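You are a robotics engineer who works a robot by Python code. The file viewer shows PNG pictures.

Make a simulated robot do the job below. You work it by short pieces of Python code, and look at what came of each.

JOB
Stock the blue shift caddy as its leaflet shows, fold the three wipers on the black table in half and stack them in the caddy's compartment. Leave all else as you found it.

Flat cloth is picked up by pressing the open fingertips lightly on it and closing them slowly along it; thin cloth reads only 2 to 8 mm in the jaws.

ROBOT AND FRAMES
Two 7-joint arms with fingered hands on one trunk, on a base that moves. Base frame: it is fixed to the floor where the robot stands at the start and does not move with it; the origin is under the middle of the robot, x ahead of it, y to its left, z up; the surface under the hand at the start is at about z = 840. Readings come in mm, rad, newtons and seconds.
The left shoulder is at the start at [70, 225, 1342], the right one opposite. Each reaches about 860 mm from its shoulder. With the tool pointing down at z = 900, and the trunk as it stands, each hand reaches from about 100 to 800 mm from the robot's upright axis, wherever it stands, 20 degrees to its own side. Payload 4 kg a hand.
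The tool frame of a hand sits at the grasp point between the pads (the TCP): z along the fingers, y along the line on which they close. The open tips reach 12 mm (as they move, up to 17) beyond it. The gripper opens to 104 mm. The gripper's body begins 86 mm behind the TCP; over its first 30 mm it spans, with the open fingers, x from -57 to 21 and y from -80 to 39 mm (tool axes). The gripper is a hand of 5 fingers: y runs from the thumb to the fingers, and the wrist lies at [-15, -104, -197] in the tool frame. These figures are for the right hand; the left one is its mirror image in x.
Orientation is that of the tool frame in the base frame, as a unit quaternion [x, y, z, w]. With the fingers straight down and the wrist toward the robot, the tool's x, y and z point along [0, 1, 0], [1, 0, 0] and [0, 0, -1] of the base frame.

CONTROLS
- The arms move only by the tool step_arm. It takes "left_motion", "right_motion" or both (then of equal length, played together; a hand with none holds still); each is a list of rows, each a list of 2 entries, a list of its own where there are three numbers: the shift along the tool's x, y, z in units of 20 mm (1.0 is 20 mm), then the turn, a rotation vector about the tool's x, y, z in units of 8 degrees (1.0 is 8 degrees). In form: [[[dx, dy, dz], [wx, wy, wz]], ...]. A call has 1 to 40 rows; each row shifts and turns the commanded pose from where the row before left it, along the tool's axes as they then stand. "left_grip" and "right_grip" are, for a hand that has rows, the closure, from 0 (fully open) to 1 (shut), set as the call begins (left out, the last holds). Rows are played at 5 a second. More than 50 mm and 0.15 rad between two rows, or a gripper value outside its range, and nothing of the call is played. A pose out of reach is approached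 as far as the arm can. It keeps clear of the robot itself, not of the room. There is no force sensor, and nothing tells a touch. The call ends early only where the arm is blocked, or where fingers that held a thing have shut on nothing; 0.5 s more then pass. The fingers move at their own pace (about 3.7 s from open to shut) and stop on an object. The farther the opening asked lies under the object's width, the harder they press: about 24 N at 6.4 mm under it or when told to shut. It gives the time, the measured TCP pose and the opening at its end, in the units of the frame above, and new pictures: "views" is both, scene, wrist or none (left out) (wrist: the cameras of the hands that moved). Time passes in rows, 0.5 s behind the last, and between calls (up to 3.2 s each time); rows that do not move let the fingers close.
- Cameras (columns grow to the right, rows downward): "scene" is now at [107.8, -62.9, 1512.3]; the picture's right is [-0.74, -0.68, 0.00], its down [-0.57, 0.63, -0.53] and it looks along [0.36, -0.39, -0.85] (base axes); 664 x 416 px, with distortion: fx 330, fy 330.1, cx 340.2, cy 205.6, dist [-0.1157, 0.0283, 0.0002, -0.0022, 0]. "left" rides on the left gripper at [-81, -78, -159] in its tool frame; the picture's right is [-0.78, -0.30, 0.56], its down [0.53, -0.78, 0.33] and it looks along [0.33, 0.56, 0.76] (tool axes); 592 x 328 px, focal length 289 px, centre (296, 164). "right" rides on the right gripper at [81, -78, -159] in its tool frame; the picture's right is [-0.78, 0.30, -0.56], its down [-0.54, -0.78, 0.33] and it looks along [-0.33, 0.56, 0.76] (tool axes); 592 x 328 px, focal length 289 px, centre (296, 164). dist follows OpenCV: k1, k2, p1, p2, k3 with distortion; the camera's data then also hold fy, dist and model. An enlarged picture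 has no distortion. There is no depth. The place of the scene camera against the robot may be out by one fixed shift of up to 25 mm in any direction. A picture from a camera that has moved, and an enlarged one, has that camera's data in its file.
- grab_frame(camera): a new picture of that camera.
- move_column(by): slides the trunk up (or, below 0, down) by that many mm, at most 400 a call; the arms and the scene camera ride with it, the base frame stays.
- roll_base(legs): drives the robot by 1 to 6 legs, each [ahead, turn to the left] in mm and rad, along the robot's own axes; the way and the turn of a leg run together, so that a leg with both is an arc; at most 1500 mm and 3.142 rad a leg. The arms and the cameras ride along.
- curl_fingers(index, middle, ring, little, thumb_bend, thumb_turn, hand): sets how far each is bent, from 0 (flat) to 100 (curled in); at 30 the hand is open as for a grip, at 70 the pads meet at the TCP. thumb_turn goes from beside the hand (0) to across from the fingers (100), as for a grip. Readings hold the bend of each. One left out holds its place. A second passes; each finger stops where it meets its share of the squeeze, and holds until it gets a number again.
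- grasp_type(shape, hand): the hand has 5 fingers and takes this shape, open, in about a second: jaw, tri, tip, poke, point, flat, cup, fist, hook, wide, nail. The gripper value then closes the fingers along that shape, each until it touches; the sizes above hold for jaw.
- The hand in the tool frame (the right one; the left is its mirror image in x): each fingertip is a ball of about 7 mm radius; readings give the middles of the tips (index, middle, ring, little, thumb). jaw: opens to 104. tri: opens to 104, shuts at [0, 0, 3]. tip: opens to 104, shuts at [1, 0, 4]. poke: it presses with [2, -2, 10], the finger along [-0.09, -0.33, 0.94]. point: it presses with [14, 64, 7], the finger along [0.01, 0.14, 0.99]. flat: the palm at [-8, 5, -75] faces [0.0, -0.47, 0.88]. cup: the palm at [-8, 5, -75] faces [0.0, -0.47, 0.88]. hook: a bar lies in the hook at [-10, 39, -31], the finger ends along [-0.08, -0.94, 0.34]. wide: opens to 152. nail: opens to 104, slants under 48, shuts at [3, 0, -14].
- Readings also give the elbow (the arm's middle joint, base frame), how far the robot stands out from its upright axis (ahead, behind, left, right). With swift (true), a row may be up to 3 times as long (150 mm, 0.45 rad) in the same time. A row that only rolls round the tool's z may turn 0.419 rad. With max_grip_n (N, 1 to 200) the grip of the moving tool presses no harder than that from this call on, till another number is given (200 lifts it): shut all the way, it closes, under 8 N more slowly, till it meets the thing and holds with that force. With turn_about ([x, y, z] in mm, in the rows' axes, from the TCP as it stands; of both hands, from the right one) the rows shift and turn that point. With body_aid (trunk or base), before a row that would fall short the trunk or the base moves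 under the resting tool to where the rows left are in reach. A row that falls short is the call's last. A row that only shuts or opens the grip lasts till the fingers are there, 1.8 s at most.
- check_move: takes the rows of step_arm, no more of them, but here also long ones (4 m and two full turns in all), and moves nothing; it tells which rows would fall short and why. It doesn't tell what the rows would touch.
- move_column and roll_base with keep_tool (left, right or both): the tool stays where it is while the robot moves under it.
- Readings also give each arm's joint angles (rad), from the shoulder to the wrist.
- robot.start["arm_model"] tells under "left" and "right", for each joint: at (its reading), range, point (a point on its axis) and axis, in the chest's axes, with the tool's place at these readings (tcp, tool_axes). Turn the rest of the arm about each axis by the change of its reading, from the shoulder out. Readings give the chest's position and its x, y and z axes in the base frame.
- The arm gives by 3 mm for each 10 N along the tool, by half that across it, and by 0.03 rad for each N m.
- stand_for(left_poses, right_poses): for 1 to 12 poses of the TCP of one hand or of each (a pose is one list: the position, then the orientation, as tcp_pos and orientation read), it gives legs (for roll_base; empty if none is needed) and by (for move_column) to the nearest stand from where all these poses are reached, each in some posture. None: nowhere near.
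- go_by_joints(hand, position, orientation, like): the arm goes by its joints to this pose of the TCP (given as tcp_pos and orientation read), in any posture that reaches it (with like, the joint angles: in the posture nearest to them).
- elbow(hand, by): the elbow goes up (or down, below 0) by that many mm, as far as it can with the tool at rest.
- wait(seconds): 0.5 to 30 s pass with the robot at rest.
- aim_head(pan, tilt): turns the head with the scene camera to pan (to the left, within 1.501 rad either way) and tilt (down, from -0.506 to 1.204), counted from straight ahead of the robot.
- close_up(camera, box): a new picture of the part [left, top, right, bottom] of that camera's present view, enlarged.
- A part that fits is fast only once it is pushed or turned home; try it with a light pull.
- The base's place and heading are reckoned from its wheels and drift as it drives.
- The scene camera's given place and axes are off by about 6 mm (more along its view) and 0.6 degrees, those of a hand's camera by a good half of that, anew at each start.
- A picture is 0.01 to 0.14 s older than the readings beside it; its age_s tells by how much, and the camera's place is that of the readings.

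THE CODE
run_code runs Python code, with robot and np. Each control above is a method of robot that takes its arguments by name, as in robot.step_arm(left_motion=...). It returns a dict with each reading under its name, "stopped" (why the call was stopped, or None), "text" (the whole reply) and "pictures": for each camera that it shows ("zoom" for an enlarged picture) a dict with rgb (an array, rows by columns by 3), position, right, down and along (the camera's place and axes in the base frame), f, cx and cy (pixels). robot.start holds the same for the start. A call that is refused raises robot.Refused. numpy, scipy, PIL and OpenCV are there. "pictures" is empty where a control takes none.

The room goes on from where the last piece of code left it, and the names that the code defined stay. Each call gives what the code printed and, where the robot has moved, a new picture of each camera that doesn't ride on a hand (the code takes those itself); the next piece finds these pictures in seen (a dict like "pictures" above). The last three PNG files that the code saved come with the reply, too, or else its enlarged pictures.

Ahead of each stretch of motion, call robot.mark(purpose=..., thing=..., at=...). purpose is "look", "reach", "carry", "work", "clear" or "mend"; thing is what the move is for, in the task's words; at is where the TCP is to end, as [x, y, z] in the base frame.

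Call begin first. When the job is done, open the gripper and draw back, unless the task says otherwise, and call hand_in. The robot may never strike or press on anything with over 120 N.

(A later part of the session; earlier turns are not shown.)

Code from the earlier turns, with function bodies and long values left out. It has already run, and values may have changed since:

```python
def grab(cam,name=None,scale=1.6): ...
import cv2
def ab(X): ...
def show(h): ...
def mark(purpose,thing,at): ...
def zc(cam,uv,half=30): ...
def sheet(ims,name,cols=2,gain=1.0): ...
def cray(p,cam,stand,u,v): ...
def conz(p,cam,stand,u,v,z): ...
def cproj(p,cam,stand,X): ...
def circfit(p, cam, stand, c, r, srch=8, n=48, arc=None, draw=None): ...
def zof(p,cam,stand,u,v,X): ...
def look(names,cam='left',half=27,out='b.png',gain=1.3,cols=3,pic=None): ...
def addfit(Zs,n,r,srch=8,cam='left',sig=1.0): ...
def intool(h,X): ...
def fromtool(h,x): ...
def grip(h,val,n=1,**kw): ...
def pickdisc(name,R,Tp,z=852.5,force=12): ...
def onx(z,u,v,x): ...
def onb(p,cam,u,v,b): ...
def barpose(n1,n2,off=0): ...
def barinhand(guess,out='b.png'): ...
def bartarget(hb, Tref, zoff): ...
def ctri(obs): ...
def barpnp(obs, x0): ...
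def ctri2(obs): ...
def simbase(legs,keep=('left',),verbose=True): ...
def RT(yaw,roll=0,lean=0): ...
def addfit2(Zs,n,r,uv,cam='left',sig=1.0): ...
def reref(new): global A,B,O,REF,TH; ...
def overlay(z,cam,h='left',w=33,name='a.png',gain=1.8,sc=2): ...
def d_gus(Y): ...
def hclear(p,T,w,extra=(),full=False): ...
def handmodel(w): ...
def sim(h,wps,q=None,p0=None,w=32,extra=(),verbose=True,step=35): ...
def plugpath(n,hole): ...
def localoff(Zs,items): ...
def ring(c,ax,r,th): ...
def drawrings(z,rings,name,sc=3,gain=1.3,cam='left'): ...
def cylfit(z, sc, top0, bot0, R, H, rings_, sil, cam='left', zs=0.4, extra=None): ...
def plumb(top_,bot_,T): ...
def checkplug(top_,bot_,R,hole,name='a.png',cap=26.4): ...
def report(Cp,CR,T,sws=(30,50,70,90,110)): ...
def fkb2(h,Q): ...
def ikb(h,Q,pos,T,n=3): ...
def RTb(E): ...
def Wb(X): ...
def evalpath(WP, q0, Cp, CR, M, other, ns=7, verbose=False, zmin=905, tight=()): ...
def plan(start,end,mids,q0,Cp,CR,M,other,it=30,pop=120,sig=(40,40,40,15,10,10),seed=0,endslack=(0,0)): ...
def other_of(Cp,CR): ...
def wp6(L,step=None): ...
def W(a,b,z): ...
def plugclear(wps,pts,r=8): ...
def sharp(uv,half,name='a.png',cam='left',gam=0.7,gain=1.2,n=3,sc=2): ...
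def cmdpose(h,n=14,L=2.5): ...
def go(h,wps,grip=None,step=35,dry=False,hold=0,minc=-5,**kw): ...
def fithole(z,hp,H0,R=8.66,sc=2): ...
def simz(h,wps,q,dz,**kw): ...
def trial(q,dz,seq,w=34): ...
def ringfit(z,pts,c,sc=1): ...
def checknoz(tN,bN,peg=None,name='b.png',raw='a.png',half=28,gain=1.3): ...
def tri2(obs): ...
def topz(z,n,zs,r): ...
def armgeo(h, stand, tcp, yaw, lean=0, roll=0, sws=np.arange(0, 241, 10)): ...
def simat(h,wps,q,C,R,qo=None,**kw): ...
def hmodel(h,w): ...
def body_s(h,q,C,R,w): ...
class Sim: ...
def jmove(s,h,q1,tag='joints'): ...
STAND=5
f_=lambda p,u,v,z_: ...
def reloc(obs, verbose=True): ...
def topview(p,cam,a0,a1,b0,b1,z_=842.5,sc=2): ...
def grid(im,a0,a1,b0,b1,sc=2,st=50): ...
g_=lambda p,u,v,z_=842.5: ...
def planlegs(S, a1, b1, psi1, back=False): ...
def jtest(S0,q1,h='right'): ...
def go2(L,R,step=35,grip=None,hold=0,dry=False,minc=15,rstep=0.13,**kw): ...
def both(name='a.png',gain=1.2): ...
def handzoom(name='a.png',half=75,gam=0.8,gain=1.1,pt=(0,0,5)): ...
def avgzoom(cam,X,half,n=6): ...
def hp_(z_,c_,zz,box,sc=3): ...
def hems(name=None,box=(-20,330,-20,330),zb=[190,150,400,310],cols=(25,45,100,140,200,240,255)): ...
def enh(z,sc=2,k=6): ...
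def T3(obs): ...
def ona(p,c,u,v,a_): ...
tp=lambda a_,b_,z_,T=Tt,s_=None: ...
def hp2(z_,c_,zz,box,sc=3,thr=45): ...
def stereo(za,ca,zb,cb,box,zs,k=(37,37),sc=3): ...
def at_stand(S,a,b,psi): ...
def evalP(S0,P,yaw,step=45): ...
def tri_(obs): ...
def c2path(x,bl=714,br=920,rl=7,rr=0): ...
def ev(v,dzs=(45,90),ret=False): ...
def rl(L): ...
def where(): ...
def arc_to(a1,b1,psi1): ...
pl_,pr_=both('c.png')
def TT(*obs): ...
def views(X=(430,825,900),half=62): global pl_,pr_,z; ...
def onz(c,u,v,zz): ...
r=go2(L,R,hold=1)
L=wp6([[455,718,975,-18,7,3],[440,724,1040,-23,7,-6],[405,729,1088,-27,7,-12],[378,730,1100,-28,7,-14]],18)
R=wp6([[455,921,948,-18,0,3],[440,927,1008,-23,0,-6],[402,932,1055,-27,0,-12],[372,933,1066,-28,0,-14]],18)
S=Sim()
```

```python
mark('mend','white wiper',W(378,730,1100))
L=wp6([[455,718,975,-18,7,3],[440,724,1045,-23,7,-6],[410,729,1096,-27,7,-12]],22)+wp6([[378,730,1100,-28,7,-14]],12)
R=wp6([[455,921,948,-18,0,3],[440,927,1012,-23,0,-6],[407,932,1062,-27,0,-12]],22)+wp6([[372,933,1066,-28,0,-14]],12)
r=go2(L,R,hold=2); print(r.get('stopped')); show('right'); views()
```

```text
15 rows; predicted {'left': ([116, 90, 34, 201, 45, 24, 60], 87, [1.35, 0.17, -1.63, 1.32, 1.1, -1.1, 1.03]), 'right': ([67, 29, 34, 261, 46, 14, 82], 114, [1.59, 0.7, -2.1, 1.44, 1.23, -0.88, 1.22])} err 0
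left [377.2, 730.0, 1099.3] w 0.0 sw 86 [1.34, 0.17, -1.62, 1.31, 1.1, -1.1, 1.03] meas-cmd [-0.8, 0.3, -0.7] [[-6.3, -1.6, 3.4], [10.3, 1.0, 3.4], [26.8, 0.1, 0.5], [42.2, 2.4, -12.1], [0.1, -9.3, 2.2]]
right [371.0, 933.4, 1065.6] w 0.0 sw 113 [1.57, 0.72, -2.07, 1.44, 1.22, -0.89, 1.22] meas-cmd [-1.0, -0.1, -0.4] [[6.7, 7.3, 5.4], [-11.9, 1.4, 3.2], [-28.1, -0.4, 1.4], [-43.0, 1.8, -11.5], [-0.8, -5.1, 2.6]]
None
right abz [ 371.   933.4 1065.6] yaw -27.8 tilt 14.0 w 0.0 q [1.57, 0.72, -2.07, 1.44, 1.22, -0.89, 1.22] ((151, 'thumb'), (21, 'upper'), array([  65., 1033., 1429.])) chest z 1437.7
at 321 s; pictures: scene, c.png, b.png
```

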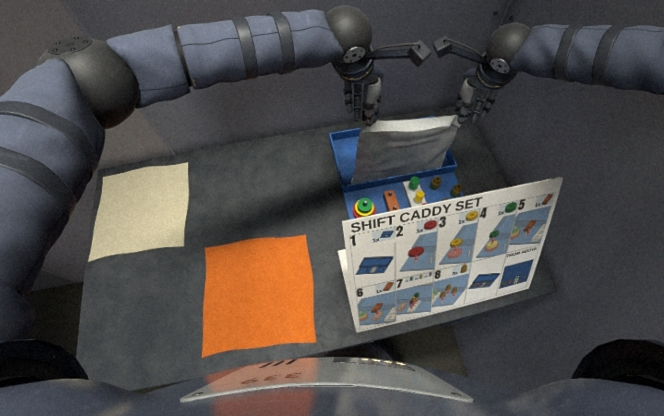

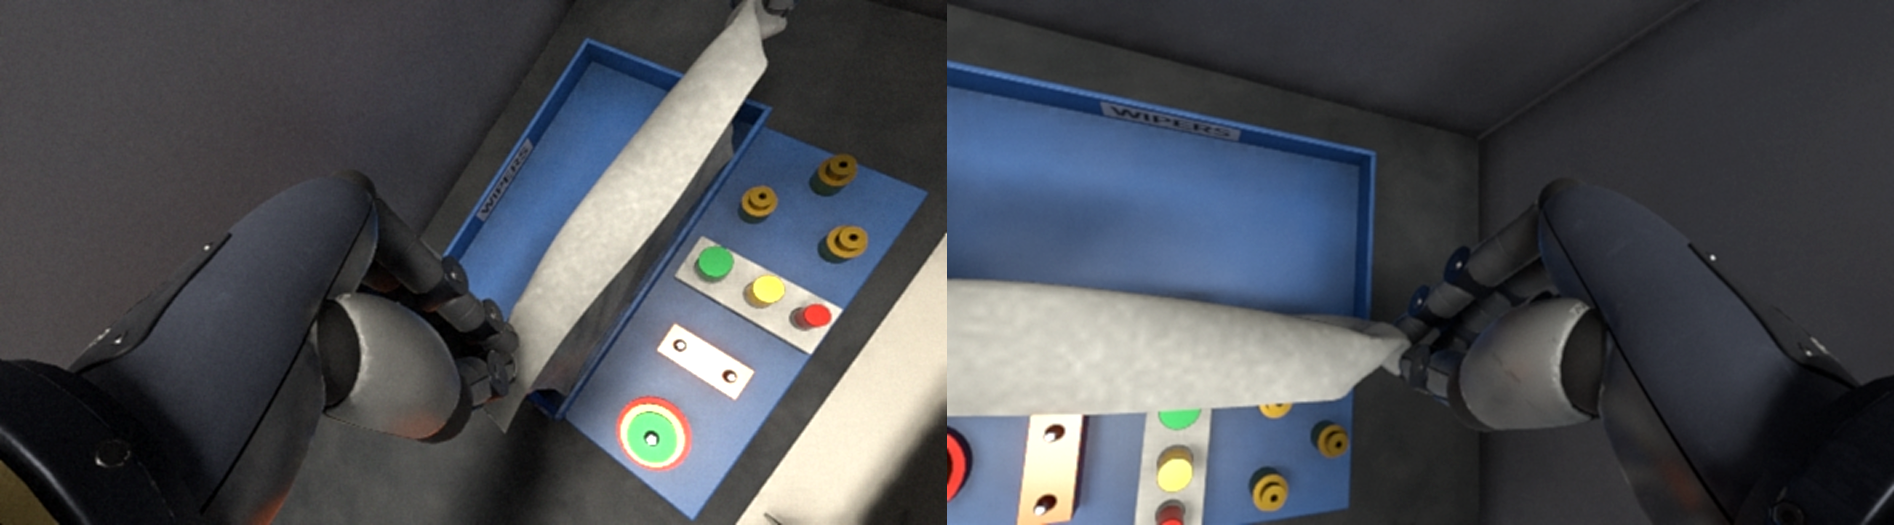

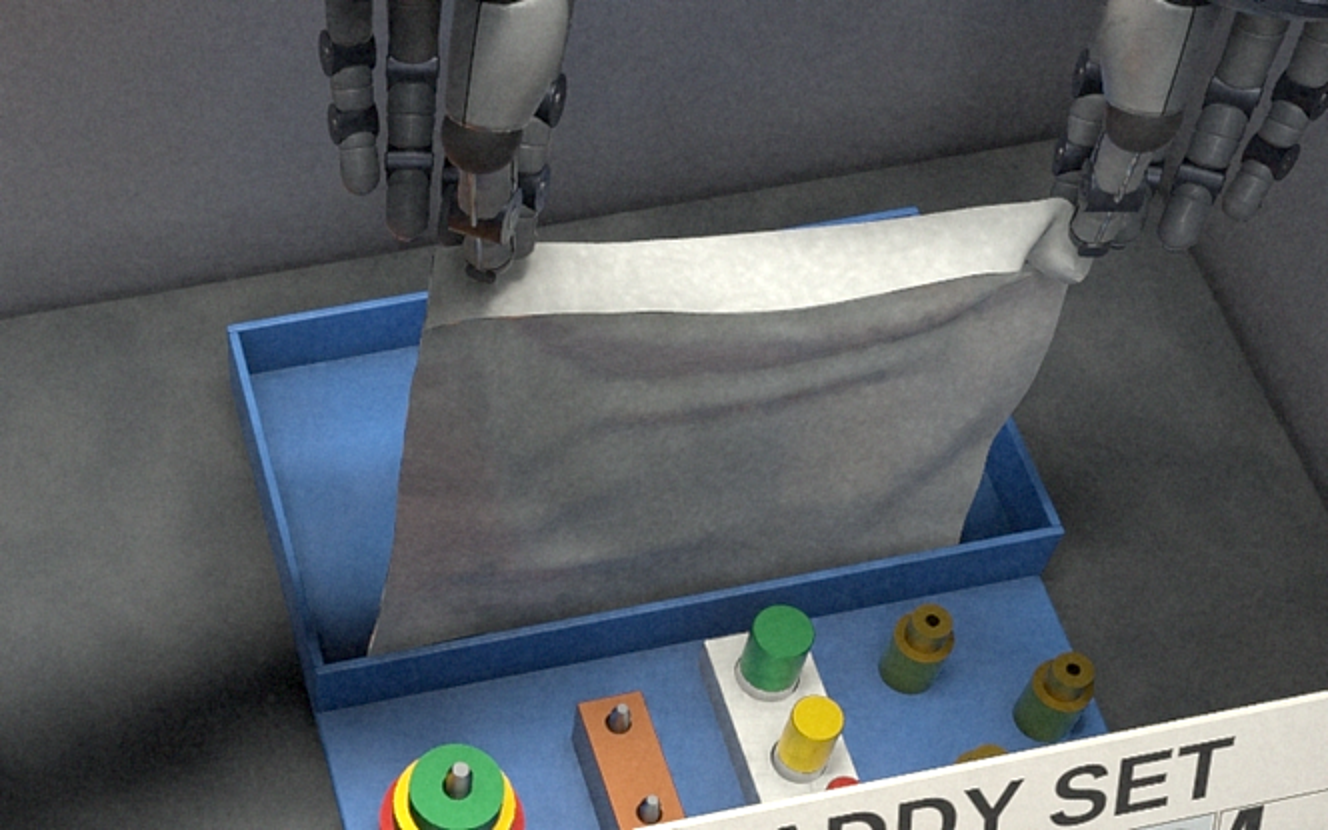

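```python
mark('work','white wiper',W(505,728,958))
L=wp6([[379,730,1084,-27,7,-13]],12)+wp6([[399,730,1068,-25,7,-10],[424,730,1040,-23,7,-5],[465,729,999,-20,7,5],[505,728,958,-17,7,15]],10)
R=wp6([[373,933,1050,-27,0,-13]],12)+wp6([[395,933,1034,-25,0,-10],[421,933,1006,-23,0,-5],[458,932,970,-20,0,5],[495,931,934,-17,0,15]],10)
r=go2(L,R,hold=1); print(r.get('stopped')); show('right'); views((440,815,880),54)
```

```text
22 rows; predicted {'left': ([126, 49, 32, 199, 41, 23, 63], 85, [1.03, 0.01, -1.7, 0.74, 0.19, -0.57, 1.58]), 'right': ([55, 31, 32, 250, 48, 19, 85], 110, [1.11, 0.37, -1.94, 0.76, 0.2, -0.41, 1.77])} err 0
left [504.5, 728.4, 956.5] w 0.0 sw 85 [1.03, 0.01, -1.7, 0.75, 0.19, -0.57, 1.58] meas-cmd [-0.6, -0.2, -1.5] [[-6.3, -1.6, 3.4], [11.5, 1.7, 4.4], [26.8, 0.1, 0.5], [42.2, 2.4, -12.1], [0.1, -9.3, 2.2]]
right [494.4, 930.8, 932.7] w 0.0 sw 109 [1.1, 0.38, -1.91, 0.77, 0.21, -0.42, 1.74] meas-cmd [-0.5, 0.4, -1.3] [[6.7, 7.3, 5.4], [-11.9, 1.4, 3.2], [-28.1, -0.4, 1.4], [-43.0, 1.8, -11.5], [-0.8, -5.1, 2.6]]
None
right abz [494.4 930.8 932.7] yaw -17.0 tilt 14.9 w 0.0 q [1.1, 0.38, -1.91, 0.77, 0.21, -0.42, 1.74] ((48, 'fore'), (61, 'fing'), array([ 103.,  939., 1287.])) chest z 1435.1
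at 326 s; pictures: scene, c.png, b.png
```

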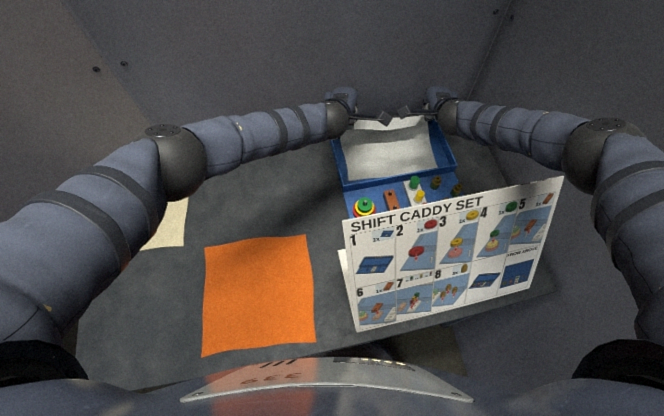

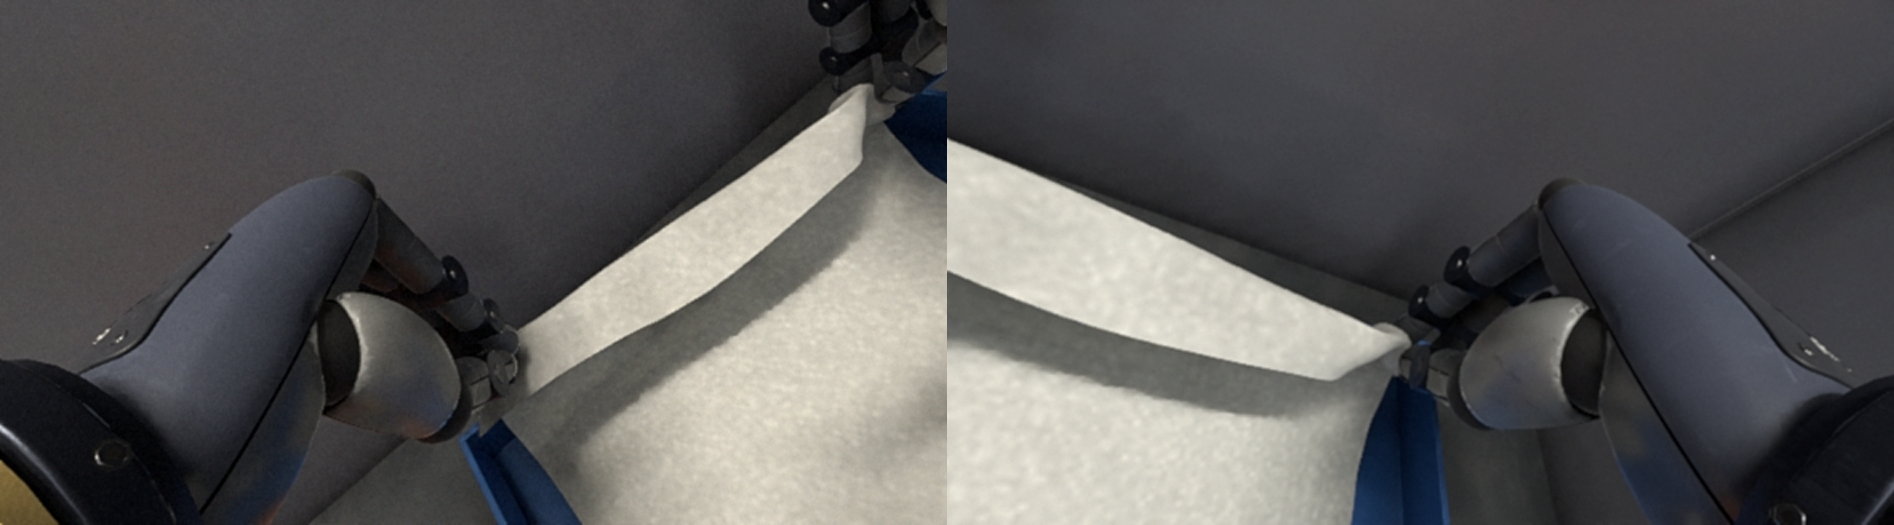

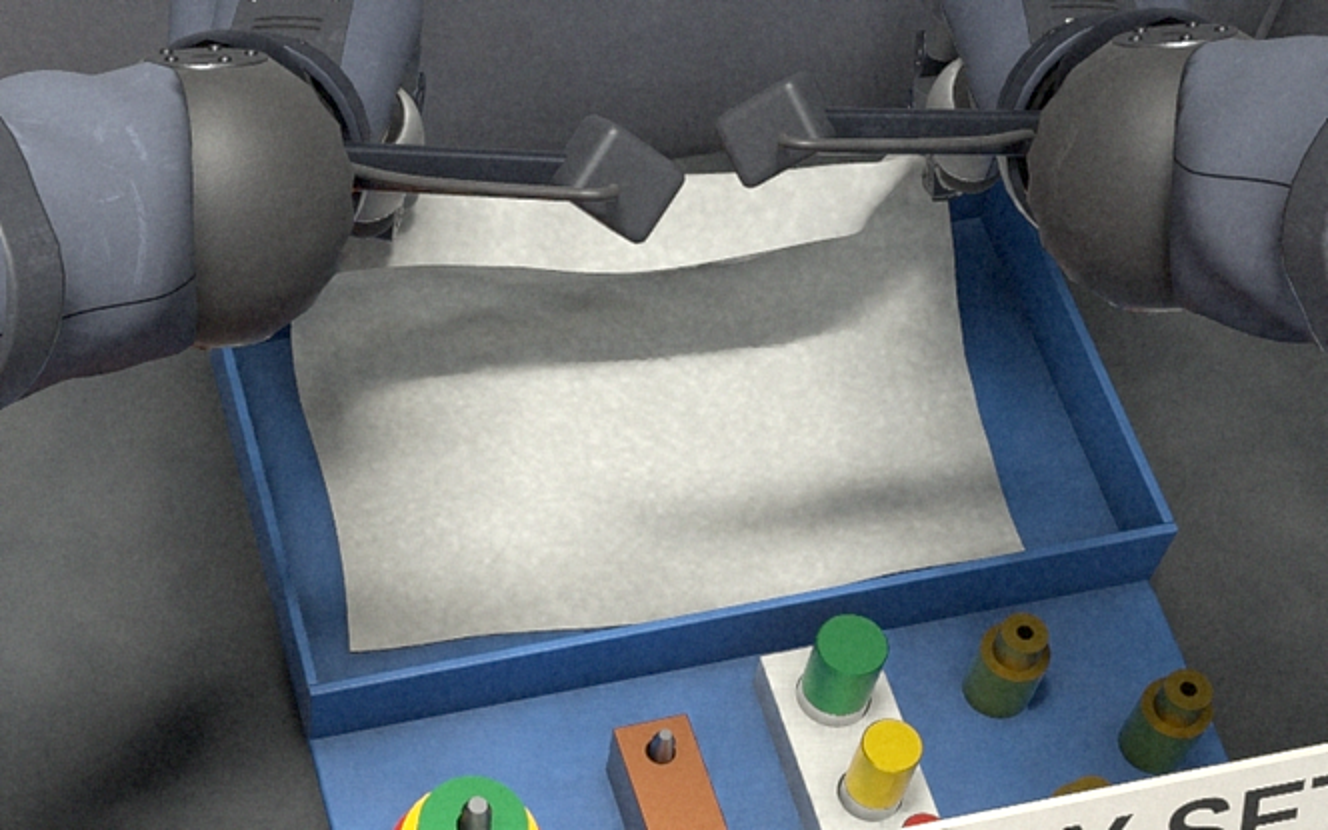

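```python
print('BL',onz('s',350,651,850.5),'BR',onz('s',1024,549,850.5),'cML',onz('s',308,688,879.2),'cMR',onz('s',1177,527,879.2))
L=wp6([[486,727,952,-17,7,11],[452,726,932,-16,7,4],[420,724,902,-15,7,-1]],10)
R=wp6([[480,930,928,-17,0,11],[452,929,913,-16,0,4],[426,928,890,-15,0,-2]],10)
r=go2(L,R,hold=1); print(r.get('stopped')); show('right'); views((440,815,870),52)
```

```text
BL [389.6, 693.9, 850.5] BR [378.7, 941.7, 850.5] cML [361.6, 672.1, 879.2] cMR [359.4, 982.9, 879.2]
12 rows; predicted {'left': ([91, 65, 32, 187, 40, 23, 99], 83, [0.98, 0.0, -1.72, 0.83, 0.52, -0.71, 1.41]), 'right': ([52, 78, 32, 256, 39, 12, 128], 124, [1.19, 0.39, -2.18, 0.83, 0.93, -0.35, 1.28])} err 0
left [419.6, 724.1, 901.3] w 0.0 sw 83 [0.98, -0.0, -1.73, 0.83, 0.52, -0.71, 1.41] meas-cmd [-0.4, 0.0, -0.7] [[-6.3, -1.6, 3.4], [11.5, 1.7, 4.4], [26.8, 0.1, 0.5], [42.2, 2.4, -12.1], [0.1, -9.3, 2.2]]
right [425.5, 928.3, 889.4] w 0.0 sw 122 [1.17, 0.4, -2.14, 0.83, 0.92, -0.37, 1.25] meas-cmd [-0.6, -0.2, -0.6] [[6.7, 7.3, 5.4], [-11.9, 1.4, 3.2], [-28.1, -0.4, 1.4], [-43.0, 1.8, -11.5], [-0.8, -5.1, 2.6]]
None
right abz [425.5 928.3 889.4] yaw -14.8 tilt 2.1 w 0.0 q [1.17, 0.4, -2.14, 0.83, 0.92, -0.37, 1.25] ((46, 'fore'), (105, 'upper'), array([ 105.,  949., 1305.])) chest z 1435.7
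at 328 s; pictures: scene, c.png, b.png
```

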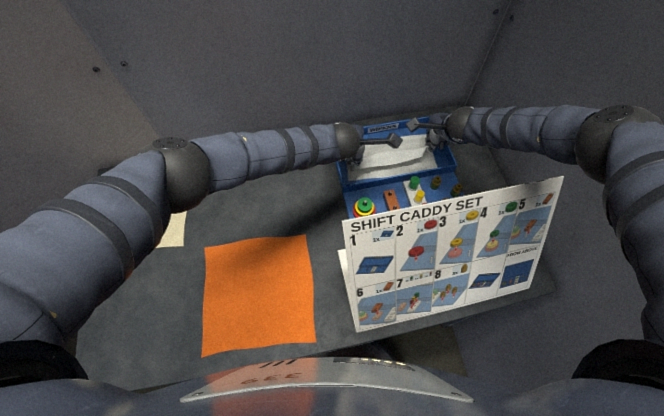

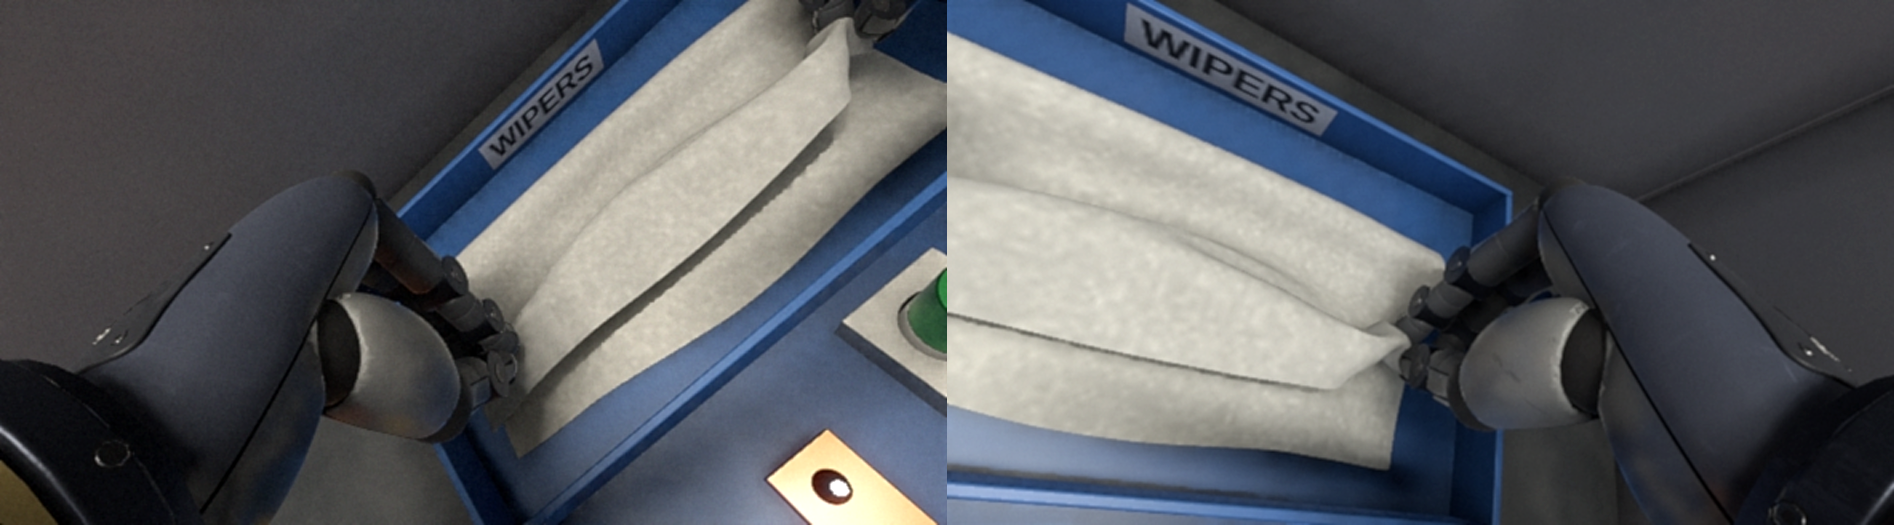

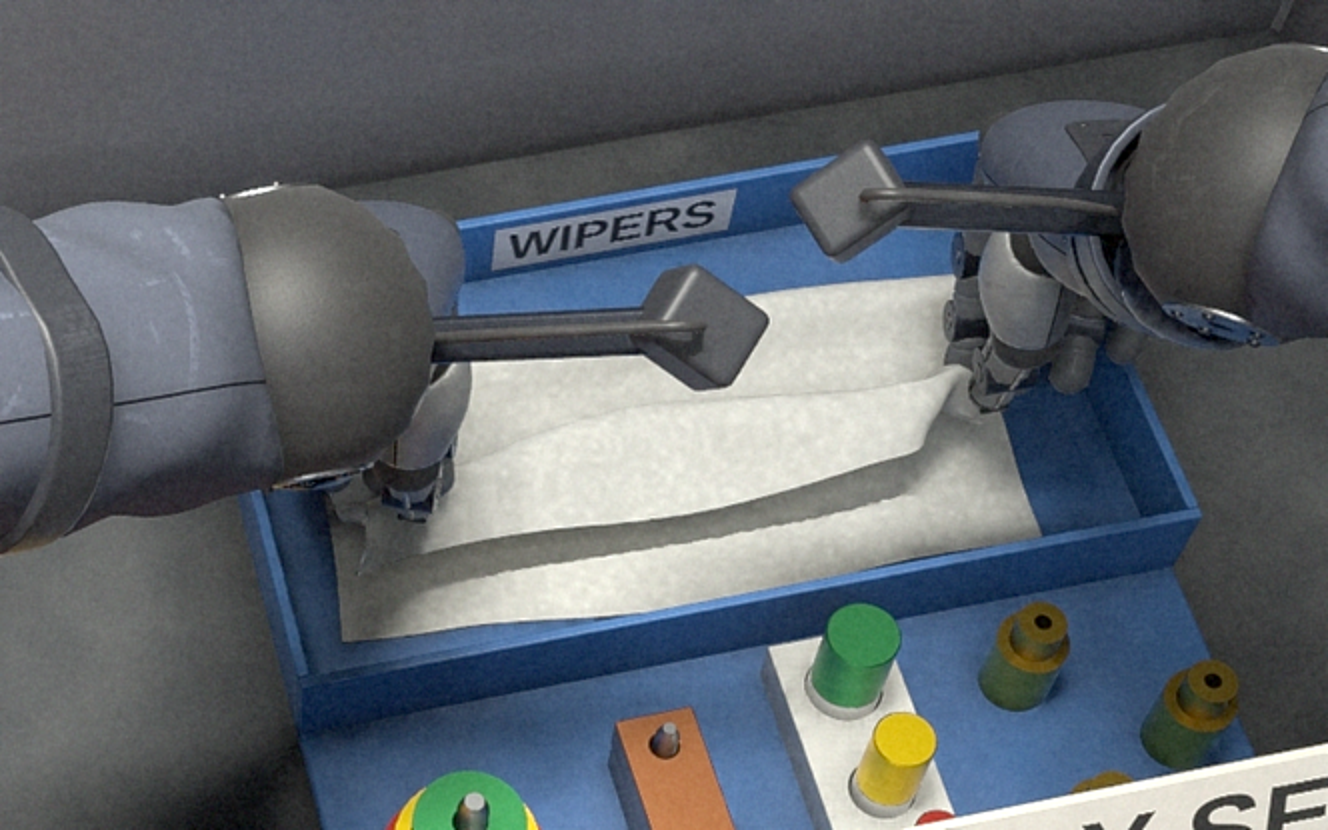

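```python
print('BL',TT(('s',343,641),('l',518,458)),onz('l',518,458,850.5))
print('BR',onz('r',1390,470,850.5))
print('TL',TT(('s',357,575),('l',492,430)))
print('kink',TT(('s',921,447),('l',850,99),('r',1338,388)))
print('fold');
for o in [('s',760,295),('s',850,283),('s',945,275),('l',465,250),('l',600,122),('l',745,2),('r',950,35),('r',1200,145),('r',1440,260)]: print(o,onz(*o,858))
print('low hem')
for o in [('l',620,385),('l',740,308),('l',880,182),('r',1000,420),('r',1200,444)]: print(o,onz(*o,850.5))
print('top hem')
for o in [('s',480,538),('s',620,524),('s',780,491)]: print(o,onz(*o,872))
for o in [('l',600,325),('l',720,230)]: print(o,onz(*o,872))
handzoom('a.png',half=60)
```

```text
BL ([391.4, 694.2, 848.5], [0.6, 0.6]) [391.4, 694.5, 850.5]
BR [379.6, 943.5, 850.5]
TL ([399.6, 700.0, 876.5], [1.2, 1.2])
kink ([405.8, 899.8, 878.3], [0.2, 0.2, 0.2])
fold
('s', 760, 295) [495.1, 874.1, 858.0]
('s', 850, 283) [493.3, 907.8, 858.0]
('s', 945, 275) [489.3, 942.8, 858.0]
('l', 465, 250) [498.3, 737.9, 858.0]
('l', 600, 122) [499.7, 843.6, 858.0]
('l', 745, 2) [492.4, 940.1, 858.0]
('r', 950, 35) [498.8, 741.2, 858.0]
('r', 1200, 145) [496.4, 825.2, 858.0]
('r', 1440, 260) [487.1, 953.8, 858.0]
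low hem
('l', 620, 385) [386.6, 753.5, 850.5]
('l', 740, 308) [378.6, 814.4, 850.5]
('l', 880, 182) [380.8, 891.6, 850.5]
('r', 1000, 420) [379.4, 801.5, 850.5]
('r', 1200, 444) [380.1, 861.0, 850.5]
top hem
('s', 480, 538) [406.6, 745.2, 872.0]
('s', 620, 524) [401.8, 792.9, 872.0]
('s', 780, 491) [402.9, 849.9, 872.0]
('l', 600, 325) [405.9, 765.1, 872.0]
('l', 720, 230) [402.7, 829.2, 872.0]
at 328 s; pictures: a.png
```

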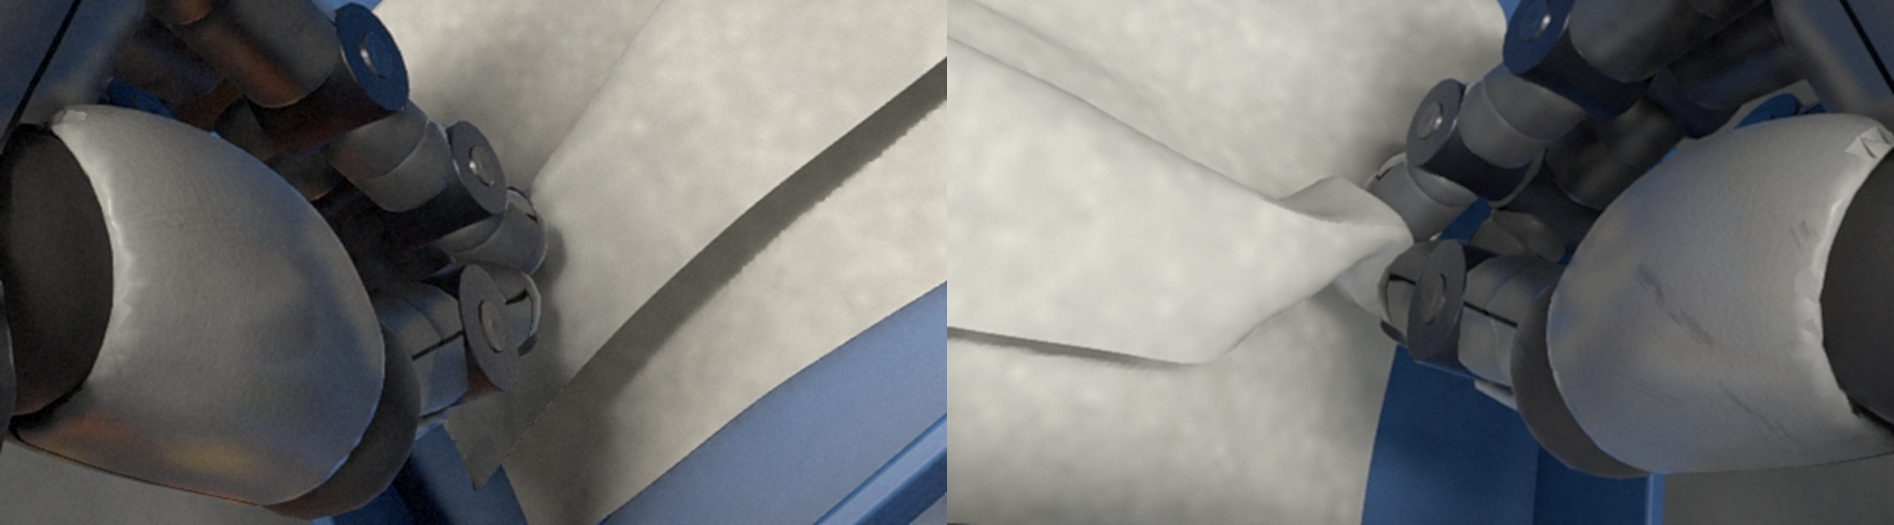

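```python
r=go2(wp6([[407,722,884,-15,7,-2]],7),wp6([[405,931,874,-15,0,-2]],7)); print(r.get('stopped')); show('right')
mark('clear','white wiper',W(410,722,930))
L=wp6([[407,722,884.5,-15,7,-2]]*5)+wp6([[410,722,935,-15,7,0]],14); R=wp6([[405,931,874.5,-15,0,-2]]*5)+wp6([[410,929,930,-15,0,0]],14)
r=go2(L,R,grip=1-28/104,hold=1); print(r.get('stopped')); views((440,815,860),50)
```

```text
4 rows; predicted {'left': ([79, 131, 31, 180, 39, 22, 100], 83, [0.95, -0.01, -1.74, 0.8, 0.5, -0.69, 1.42]), 'right': ([29, 100, 31, 259, 44, 13, 133], 121, [1.13, 0.44, -2.11, 0.88, 0.76, -0.37, 1.37])} err 0
left [406.4, 722.5, 883.1] w 0.0 sw 82 [0.95, -0.01, -1.73, 0.8, 0.51, -0.69, 1.41] meas-cmd [-0.8, -0.3, -0.9] [[-6.3, -1.6, 3.4], [11.5, 1.7, 4.4], [26.8, 0.1, 0.5], [42.2, 2.4, -12.1], [0.1, -9.3, 2.2]]
right [403.6, 931.7, 872.7] w 0.0 sw 120 [1.12, 0.45, -2.09, 0.88, 0.75, -0.38, 1.36] meas-cmd [-1.6, -0.2, -1.3] [[6.7, 7.3, 5.4], [-11.9, 1.4, 3.2], [-28.1, -0.4, 1.4], [-43.0, 1.8, -11.5], [-0.8, -5.1, 2.6]]
None
right abz [403.6 931.7 872.7] yaw -14.8 tilt 2.0 w 0.0 q [1.12, 0.45, -2.09, 0.88, 0.75, -0.38, 1.36] ((23, 'fore'), (93, 'upper'), array([  91.,  961., 1295.])) chest z 1435.7
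10 rows; predicted {'left': ([79, 128, 29, 179, 39, 23, 87], 83, [1.02, 0.08, -1.71, 1.04, 0.47, -0.83, 1.47]), 'right': ([29, 68, 29, 259, 47, 14, 120], 116, [1.23, 0.56, -2.06, 1.12, 0.67, -0.5, 1.42])} err 0
left [409.7, 722.1, 934.1] w 28.7 sw 84 [1.03, 0.08, -1.73, 1.04, 0.48, -0.83, 1.48] meas-cmd [-0.3, 0.0, -0.9] [[-6.3, 20.1, 4.4], [10.9, 21.7, 2.8], [27.4, 22.1, 0.4], [43.0, 22.2, -12.5], [0.3, -22.0, 2.5]]
right [409.3, 929.4, 928.9] w 27.9 sw 117 [1.24, 0.56, -2.08, 1.13, 0.66, -0.5, 1.45] meas-cmd [-0.8, -0.2, -1.1] [[6.4, 20.8, 4.5], [-11.4, 21.3, 4.1], [-27.8, 20.6, 0.7], [-43.0, 23.9, -11.8], [0.2, -21.8, 3.0]]
None
at 333 s; pictures: scene, c.png, b.png
```

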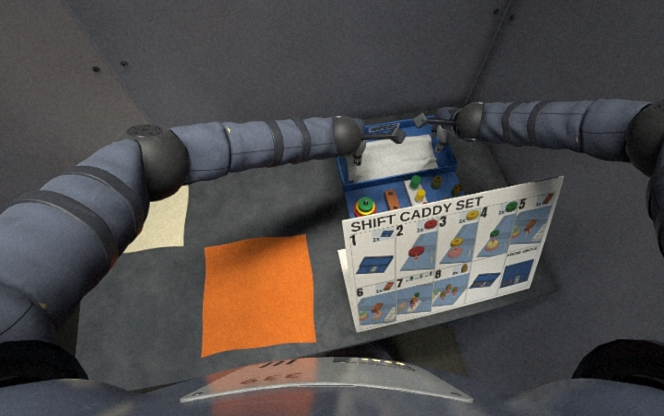

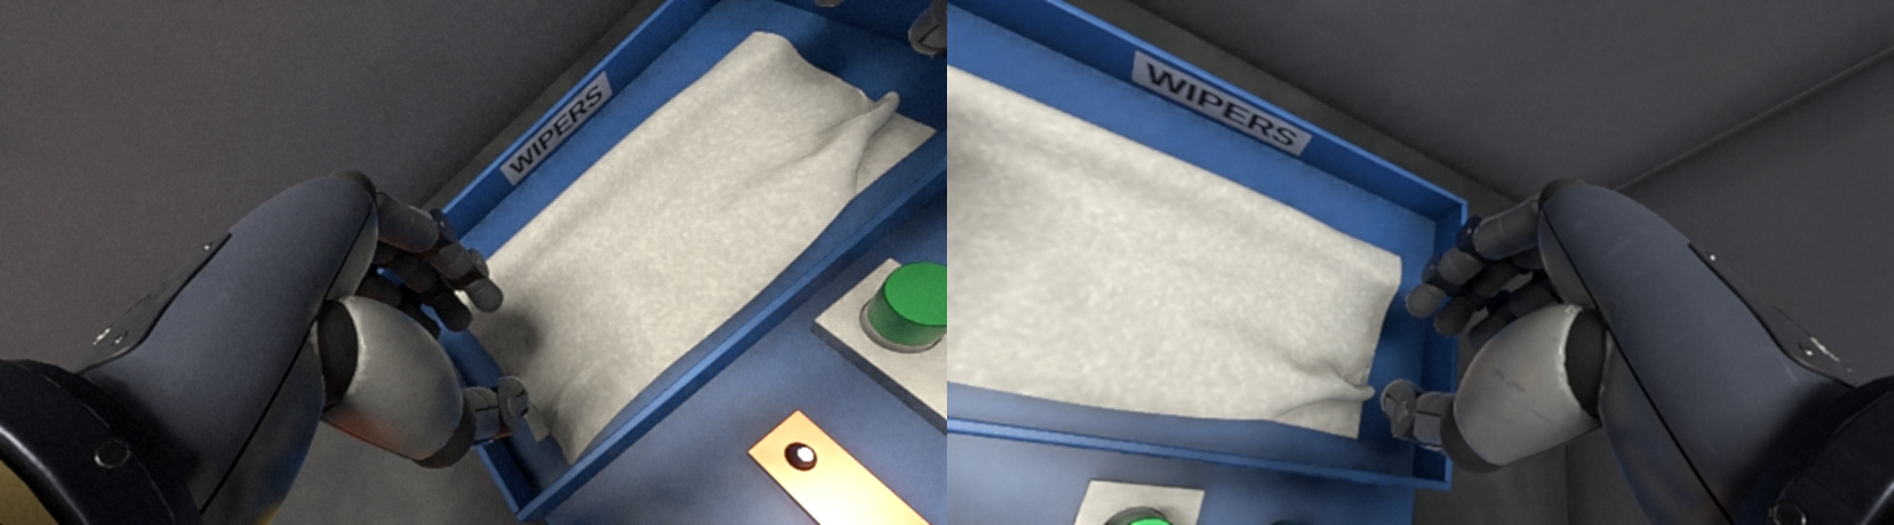

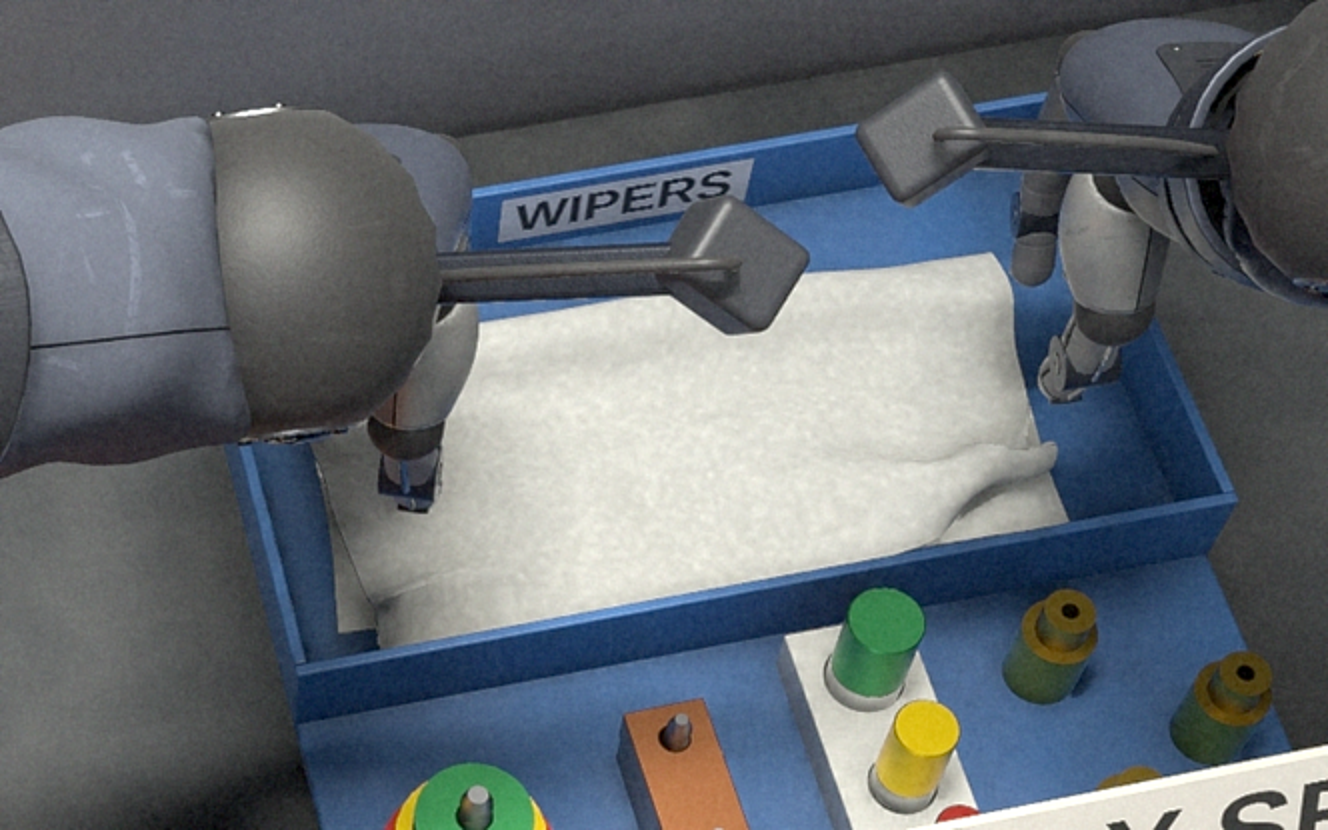

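```python
def cz(cam,X,half,gam=0.9,gain=1.0):
    p=grab(cam); q=zc(cam,cproj(p,cam,STAND,W(*X))[0],half); return q,np.clip((q['rgb']/255)**gam*255*gain,0,255).astype('uint8')
q1,i1=cz('right',(400,925,855),34,1.4); q2,i2=cz('left',(400,925,855),30,1.4); q3,i3=cz('left',(390,705,855),34,0.8); 
q4,i4=cz('scene',(400,925,855),18,1.5)
sheet([cv2.resize(i,(888,492),interpolation=cv2.INTER_CUBIC) for i in (i1,i2,i3,i4)],'a.png',cols=2)
t1=grid(topview(pl_,'left',350,540,665,995,z_=853,sc=3),350,540,665,995,sc=3,st=20); t2=grid(topview(pr_,'right',350,540,665,995,z_=853,sc=3),350,540,665,995,sc=3,st=20)
sheet([t1,t2],'b.png',cols=2)
```

```text
at 333 s; pictures: a.png, b.png
```

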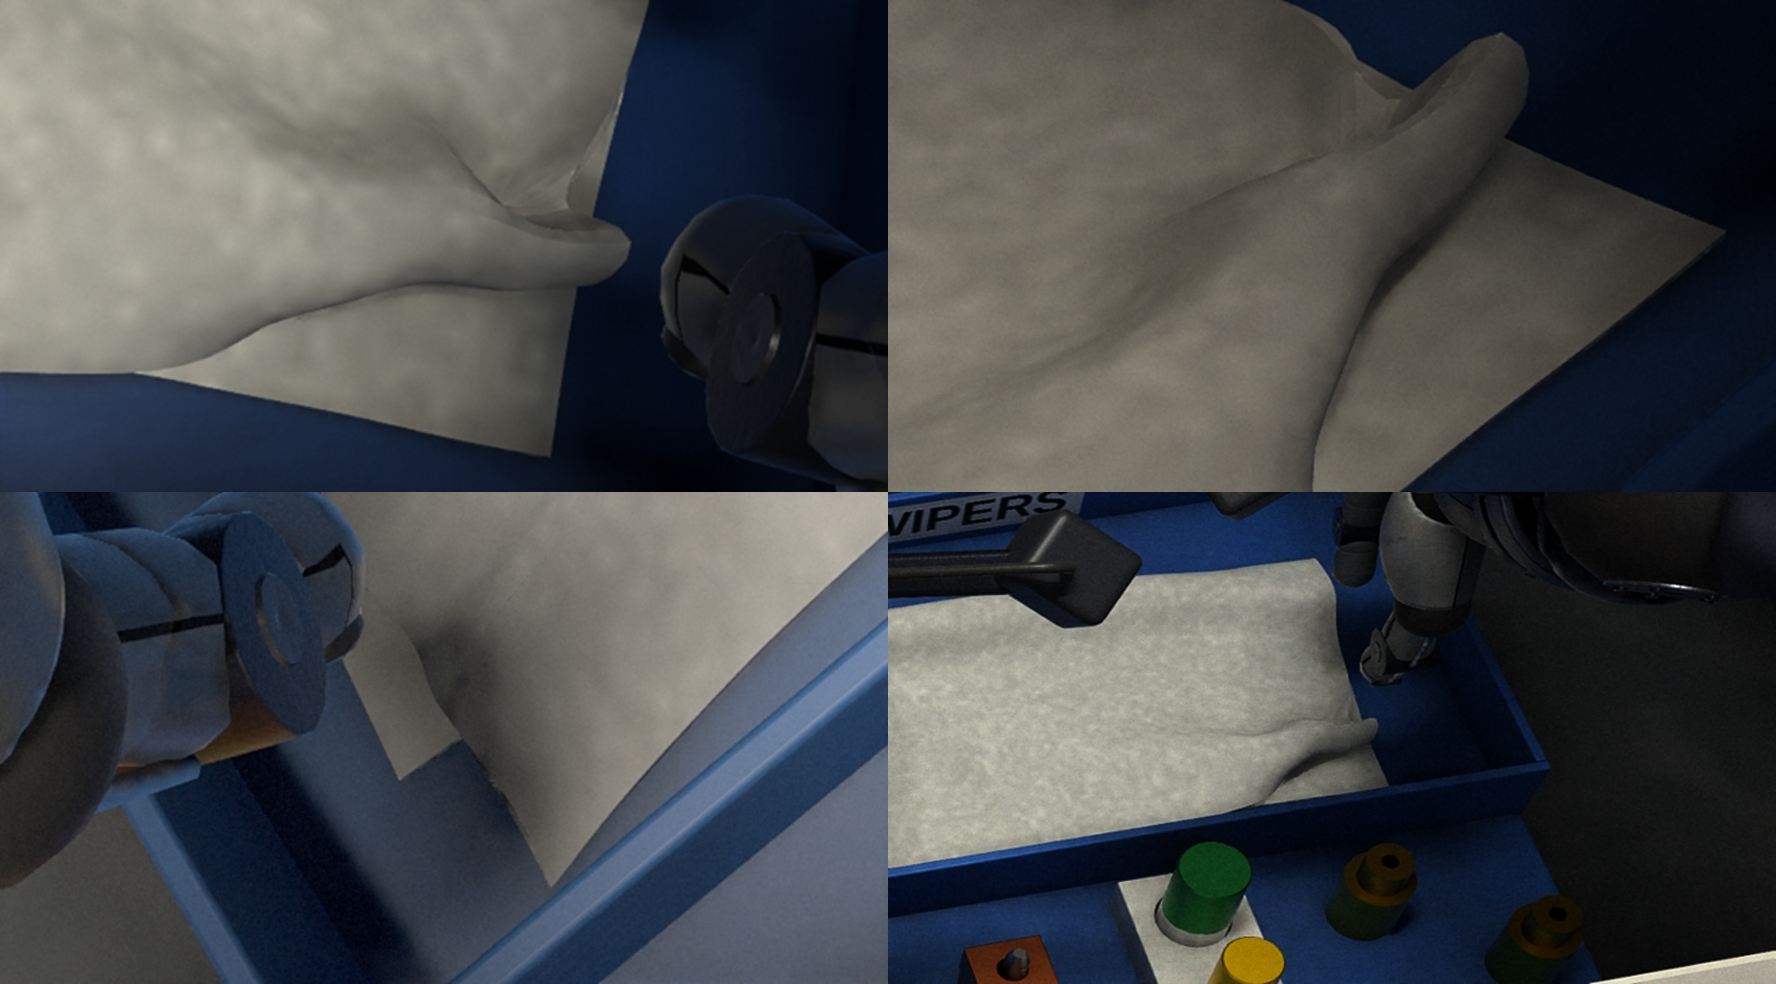

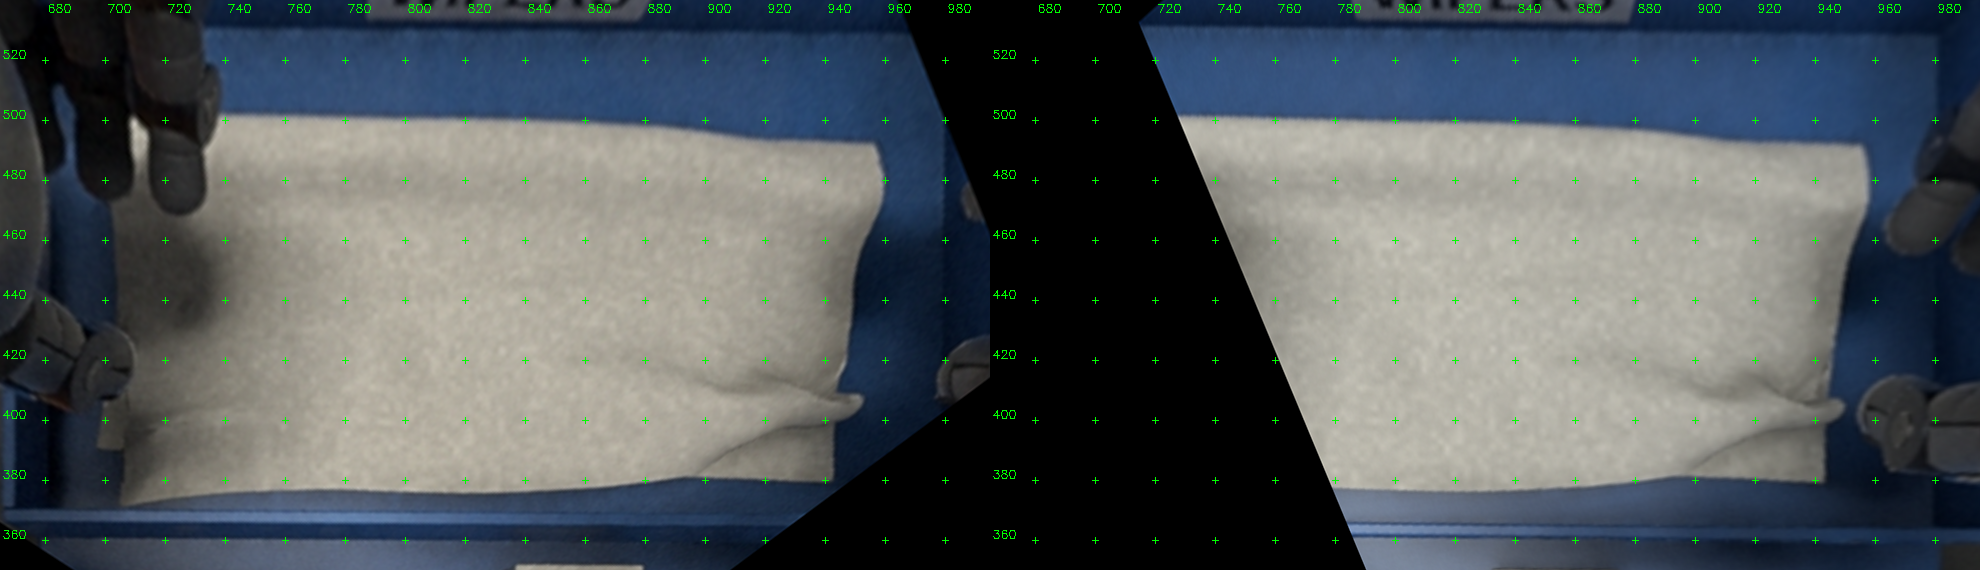

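```python
def Q(q,c,u,v):
    H_,W_=q['rgb'].shape[:2]; return (q,c,(u%888+.5)*W_/888-.5,(v%492+.5)*H_/492-.5)
print('tip',tri_([Q(q1,'right',630,240),Q(q2,'left',1503,33),Q(q4,'scene',1376,719)]))
print('tip low',tri_([Q(q1,'right',625,268),Q(q2,'left',1528,75),Q(q4,'scene',1376,735)]))
print('BR',tri_([Q(q1,'right',551,457),Q(q2,'left',1727,233)]))
print('valley',tri_([Q(q1,'right',505,206),Q(q2,'left',1345,150)]))
print('side in',tri_([Q(q1,'right',567,205),Q(q2,'left',1395,102)]))
print('TL',ab(conz(*Q(q3,'left',553,886)[:2],STAND,*Q(q3,'left',553,886)[2:],851.5)).round(1),'BL',ab(conz(*Q(q3,'left',401,780)[:2],STAND,*Q(q3,'left',401,780)[2:],850.5)).round(1))
```

```text
tip (array([403.5, 945.1, 861.6]), [0.3, 0.6, 0.9])
tip low (array([401.4, 947.8, 853.8]), [1.4, 0.8, 2.1])
BR (array([379.8, 945. , 849.4]), [0.1, 0.1])
valley (array([404.3, 927.8, 863.6]), [0.3, 0.3])
side in (array([407.2, 938.8, 857. ]), [0.1, 0.1])
TL [370.9 704.6 851.5] BL [390.8 696.8 850.5]
at 333 s; pictures: none, as the robot has not moved
```

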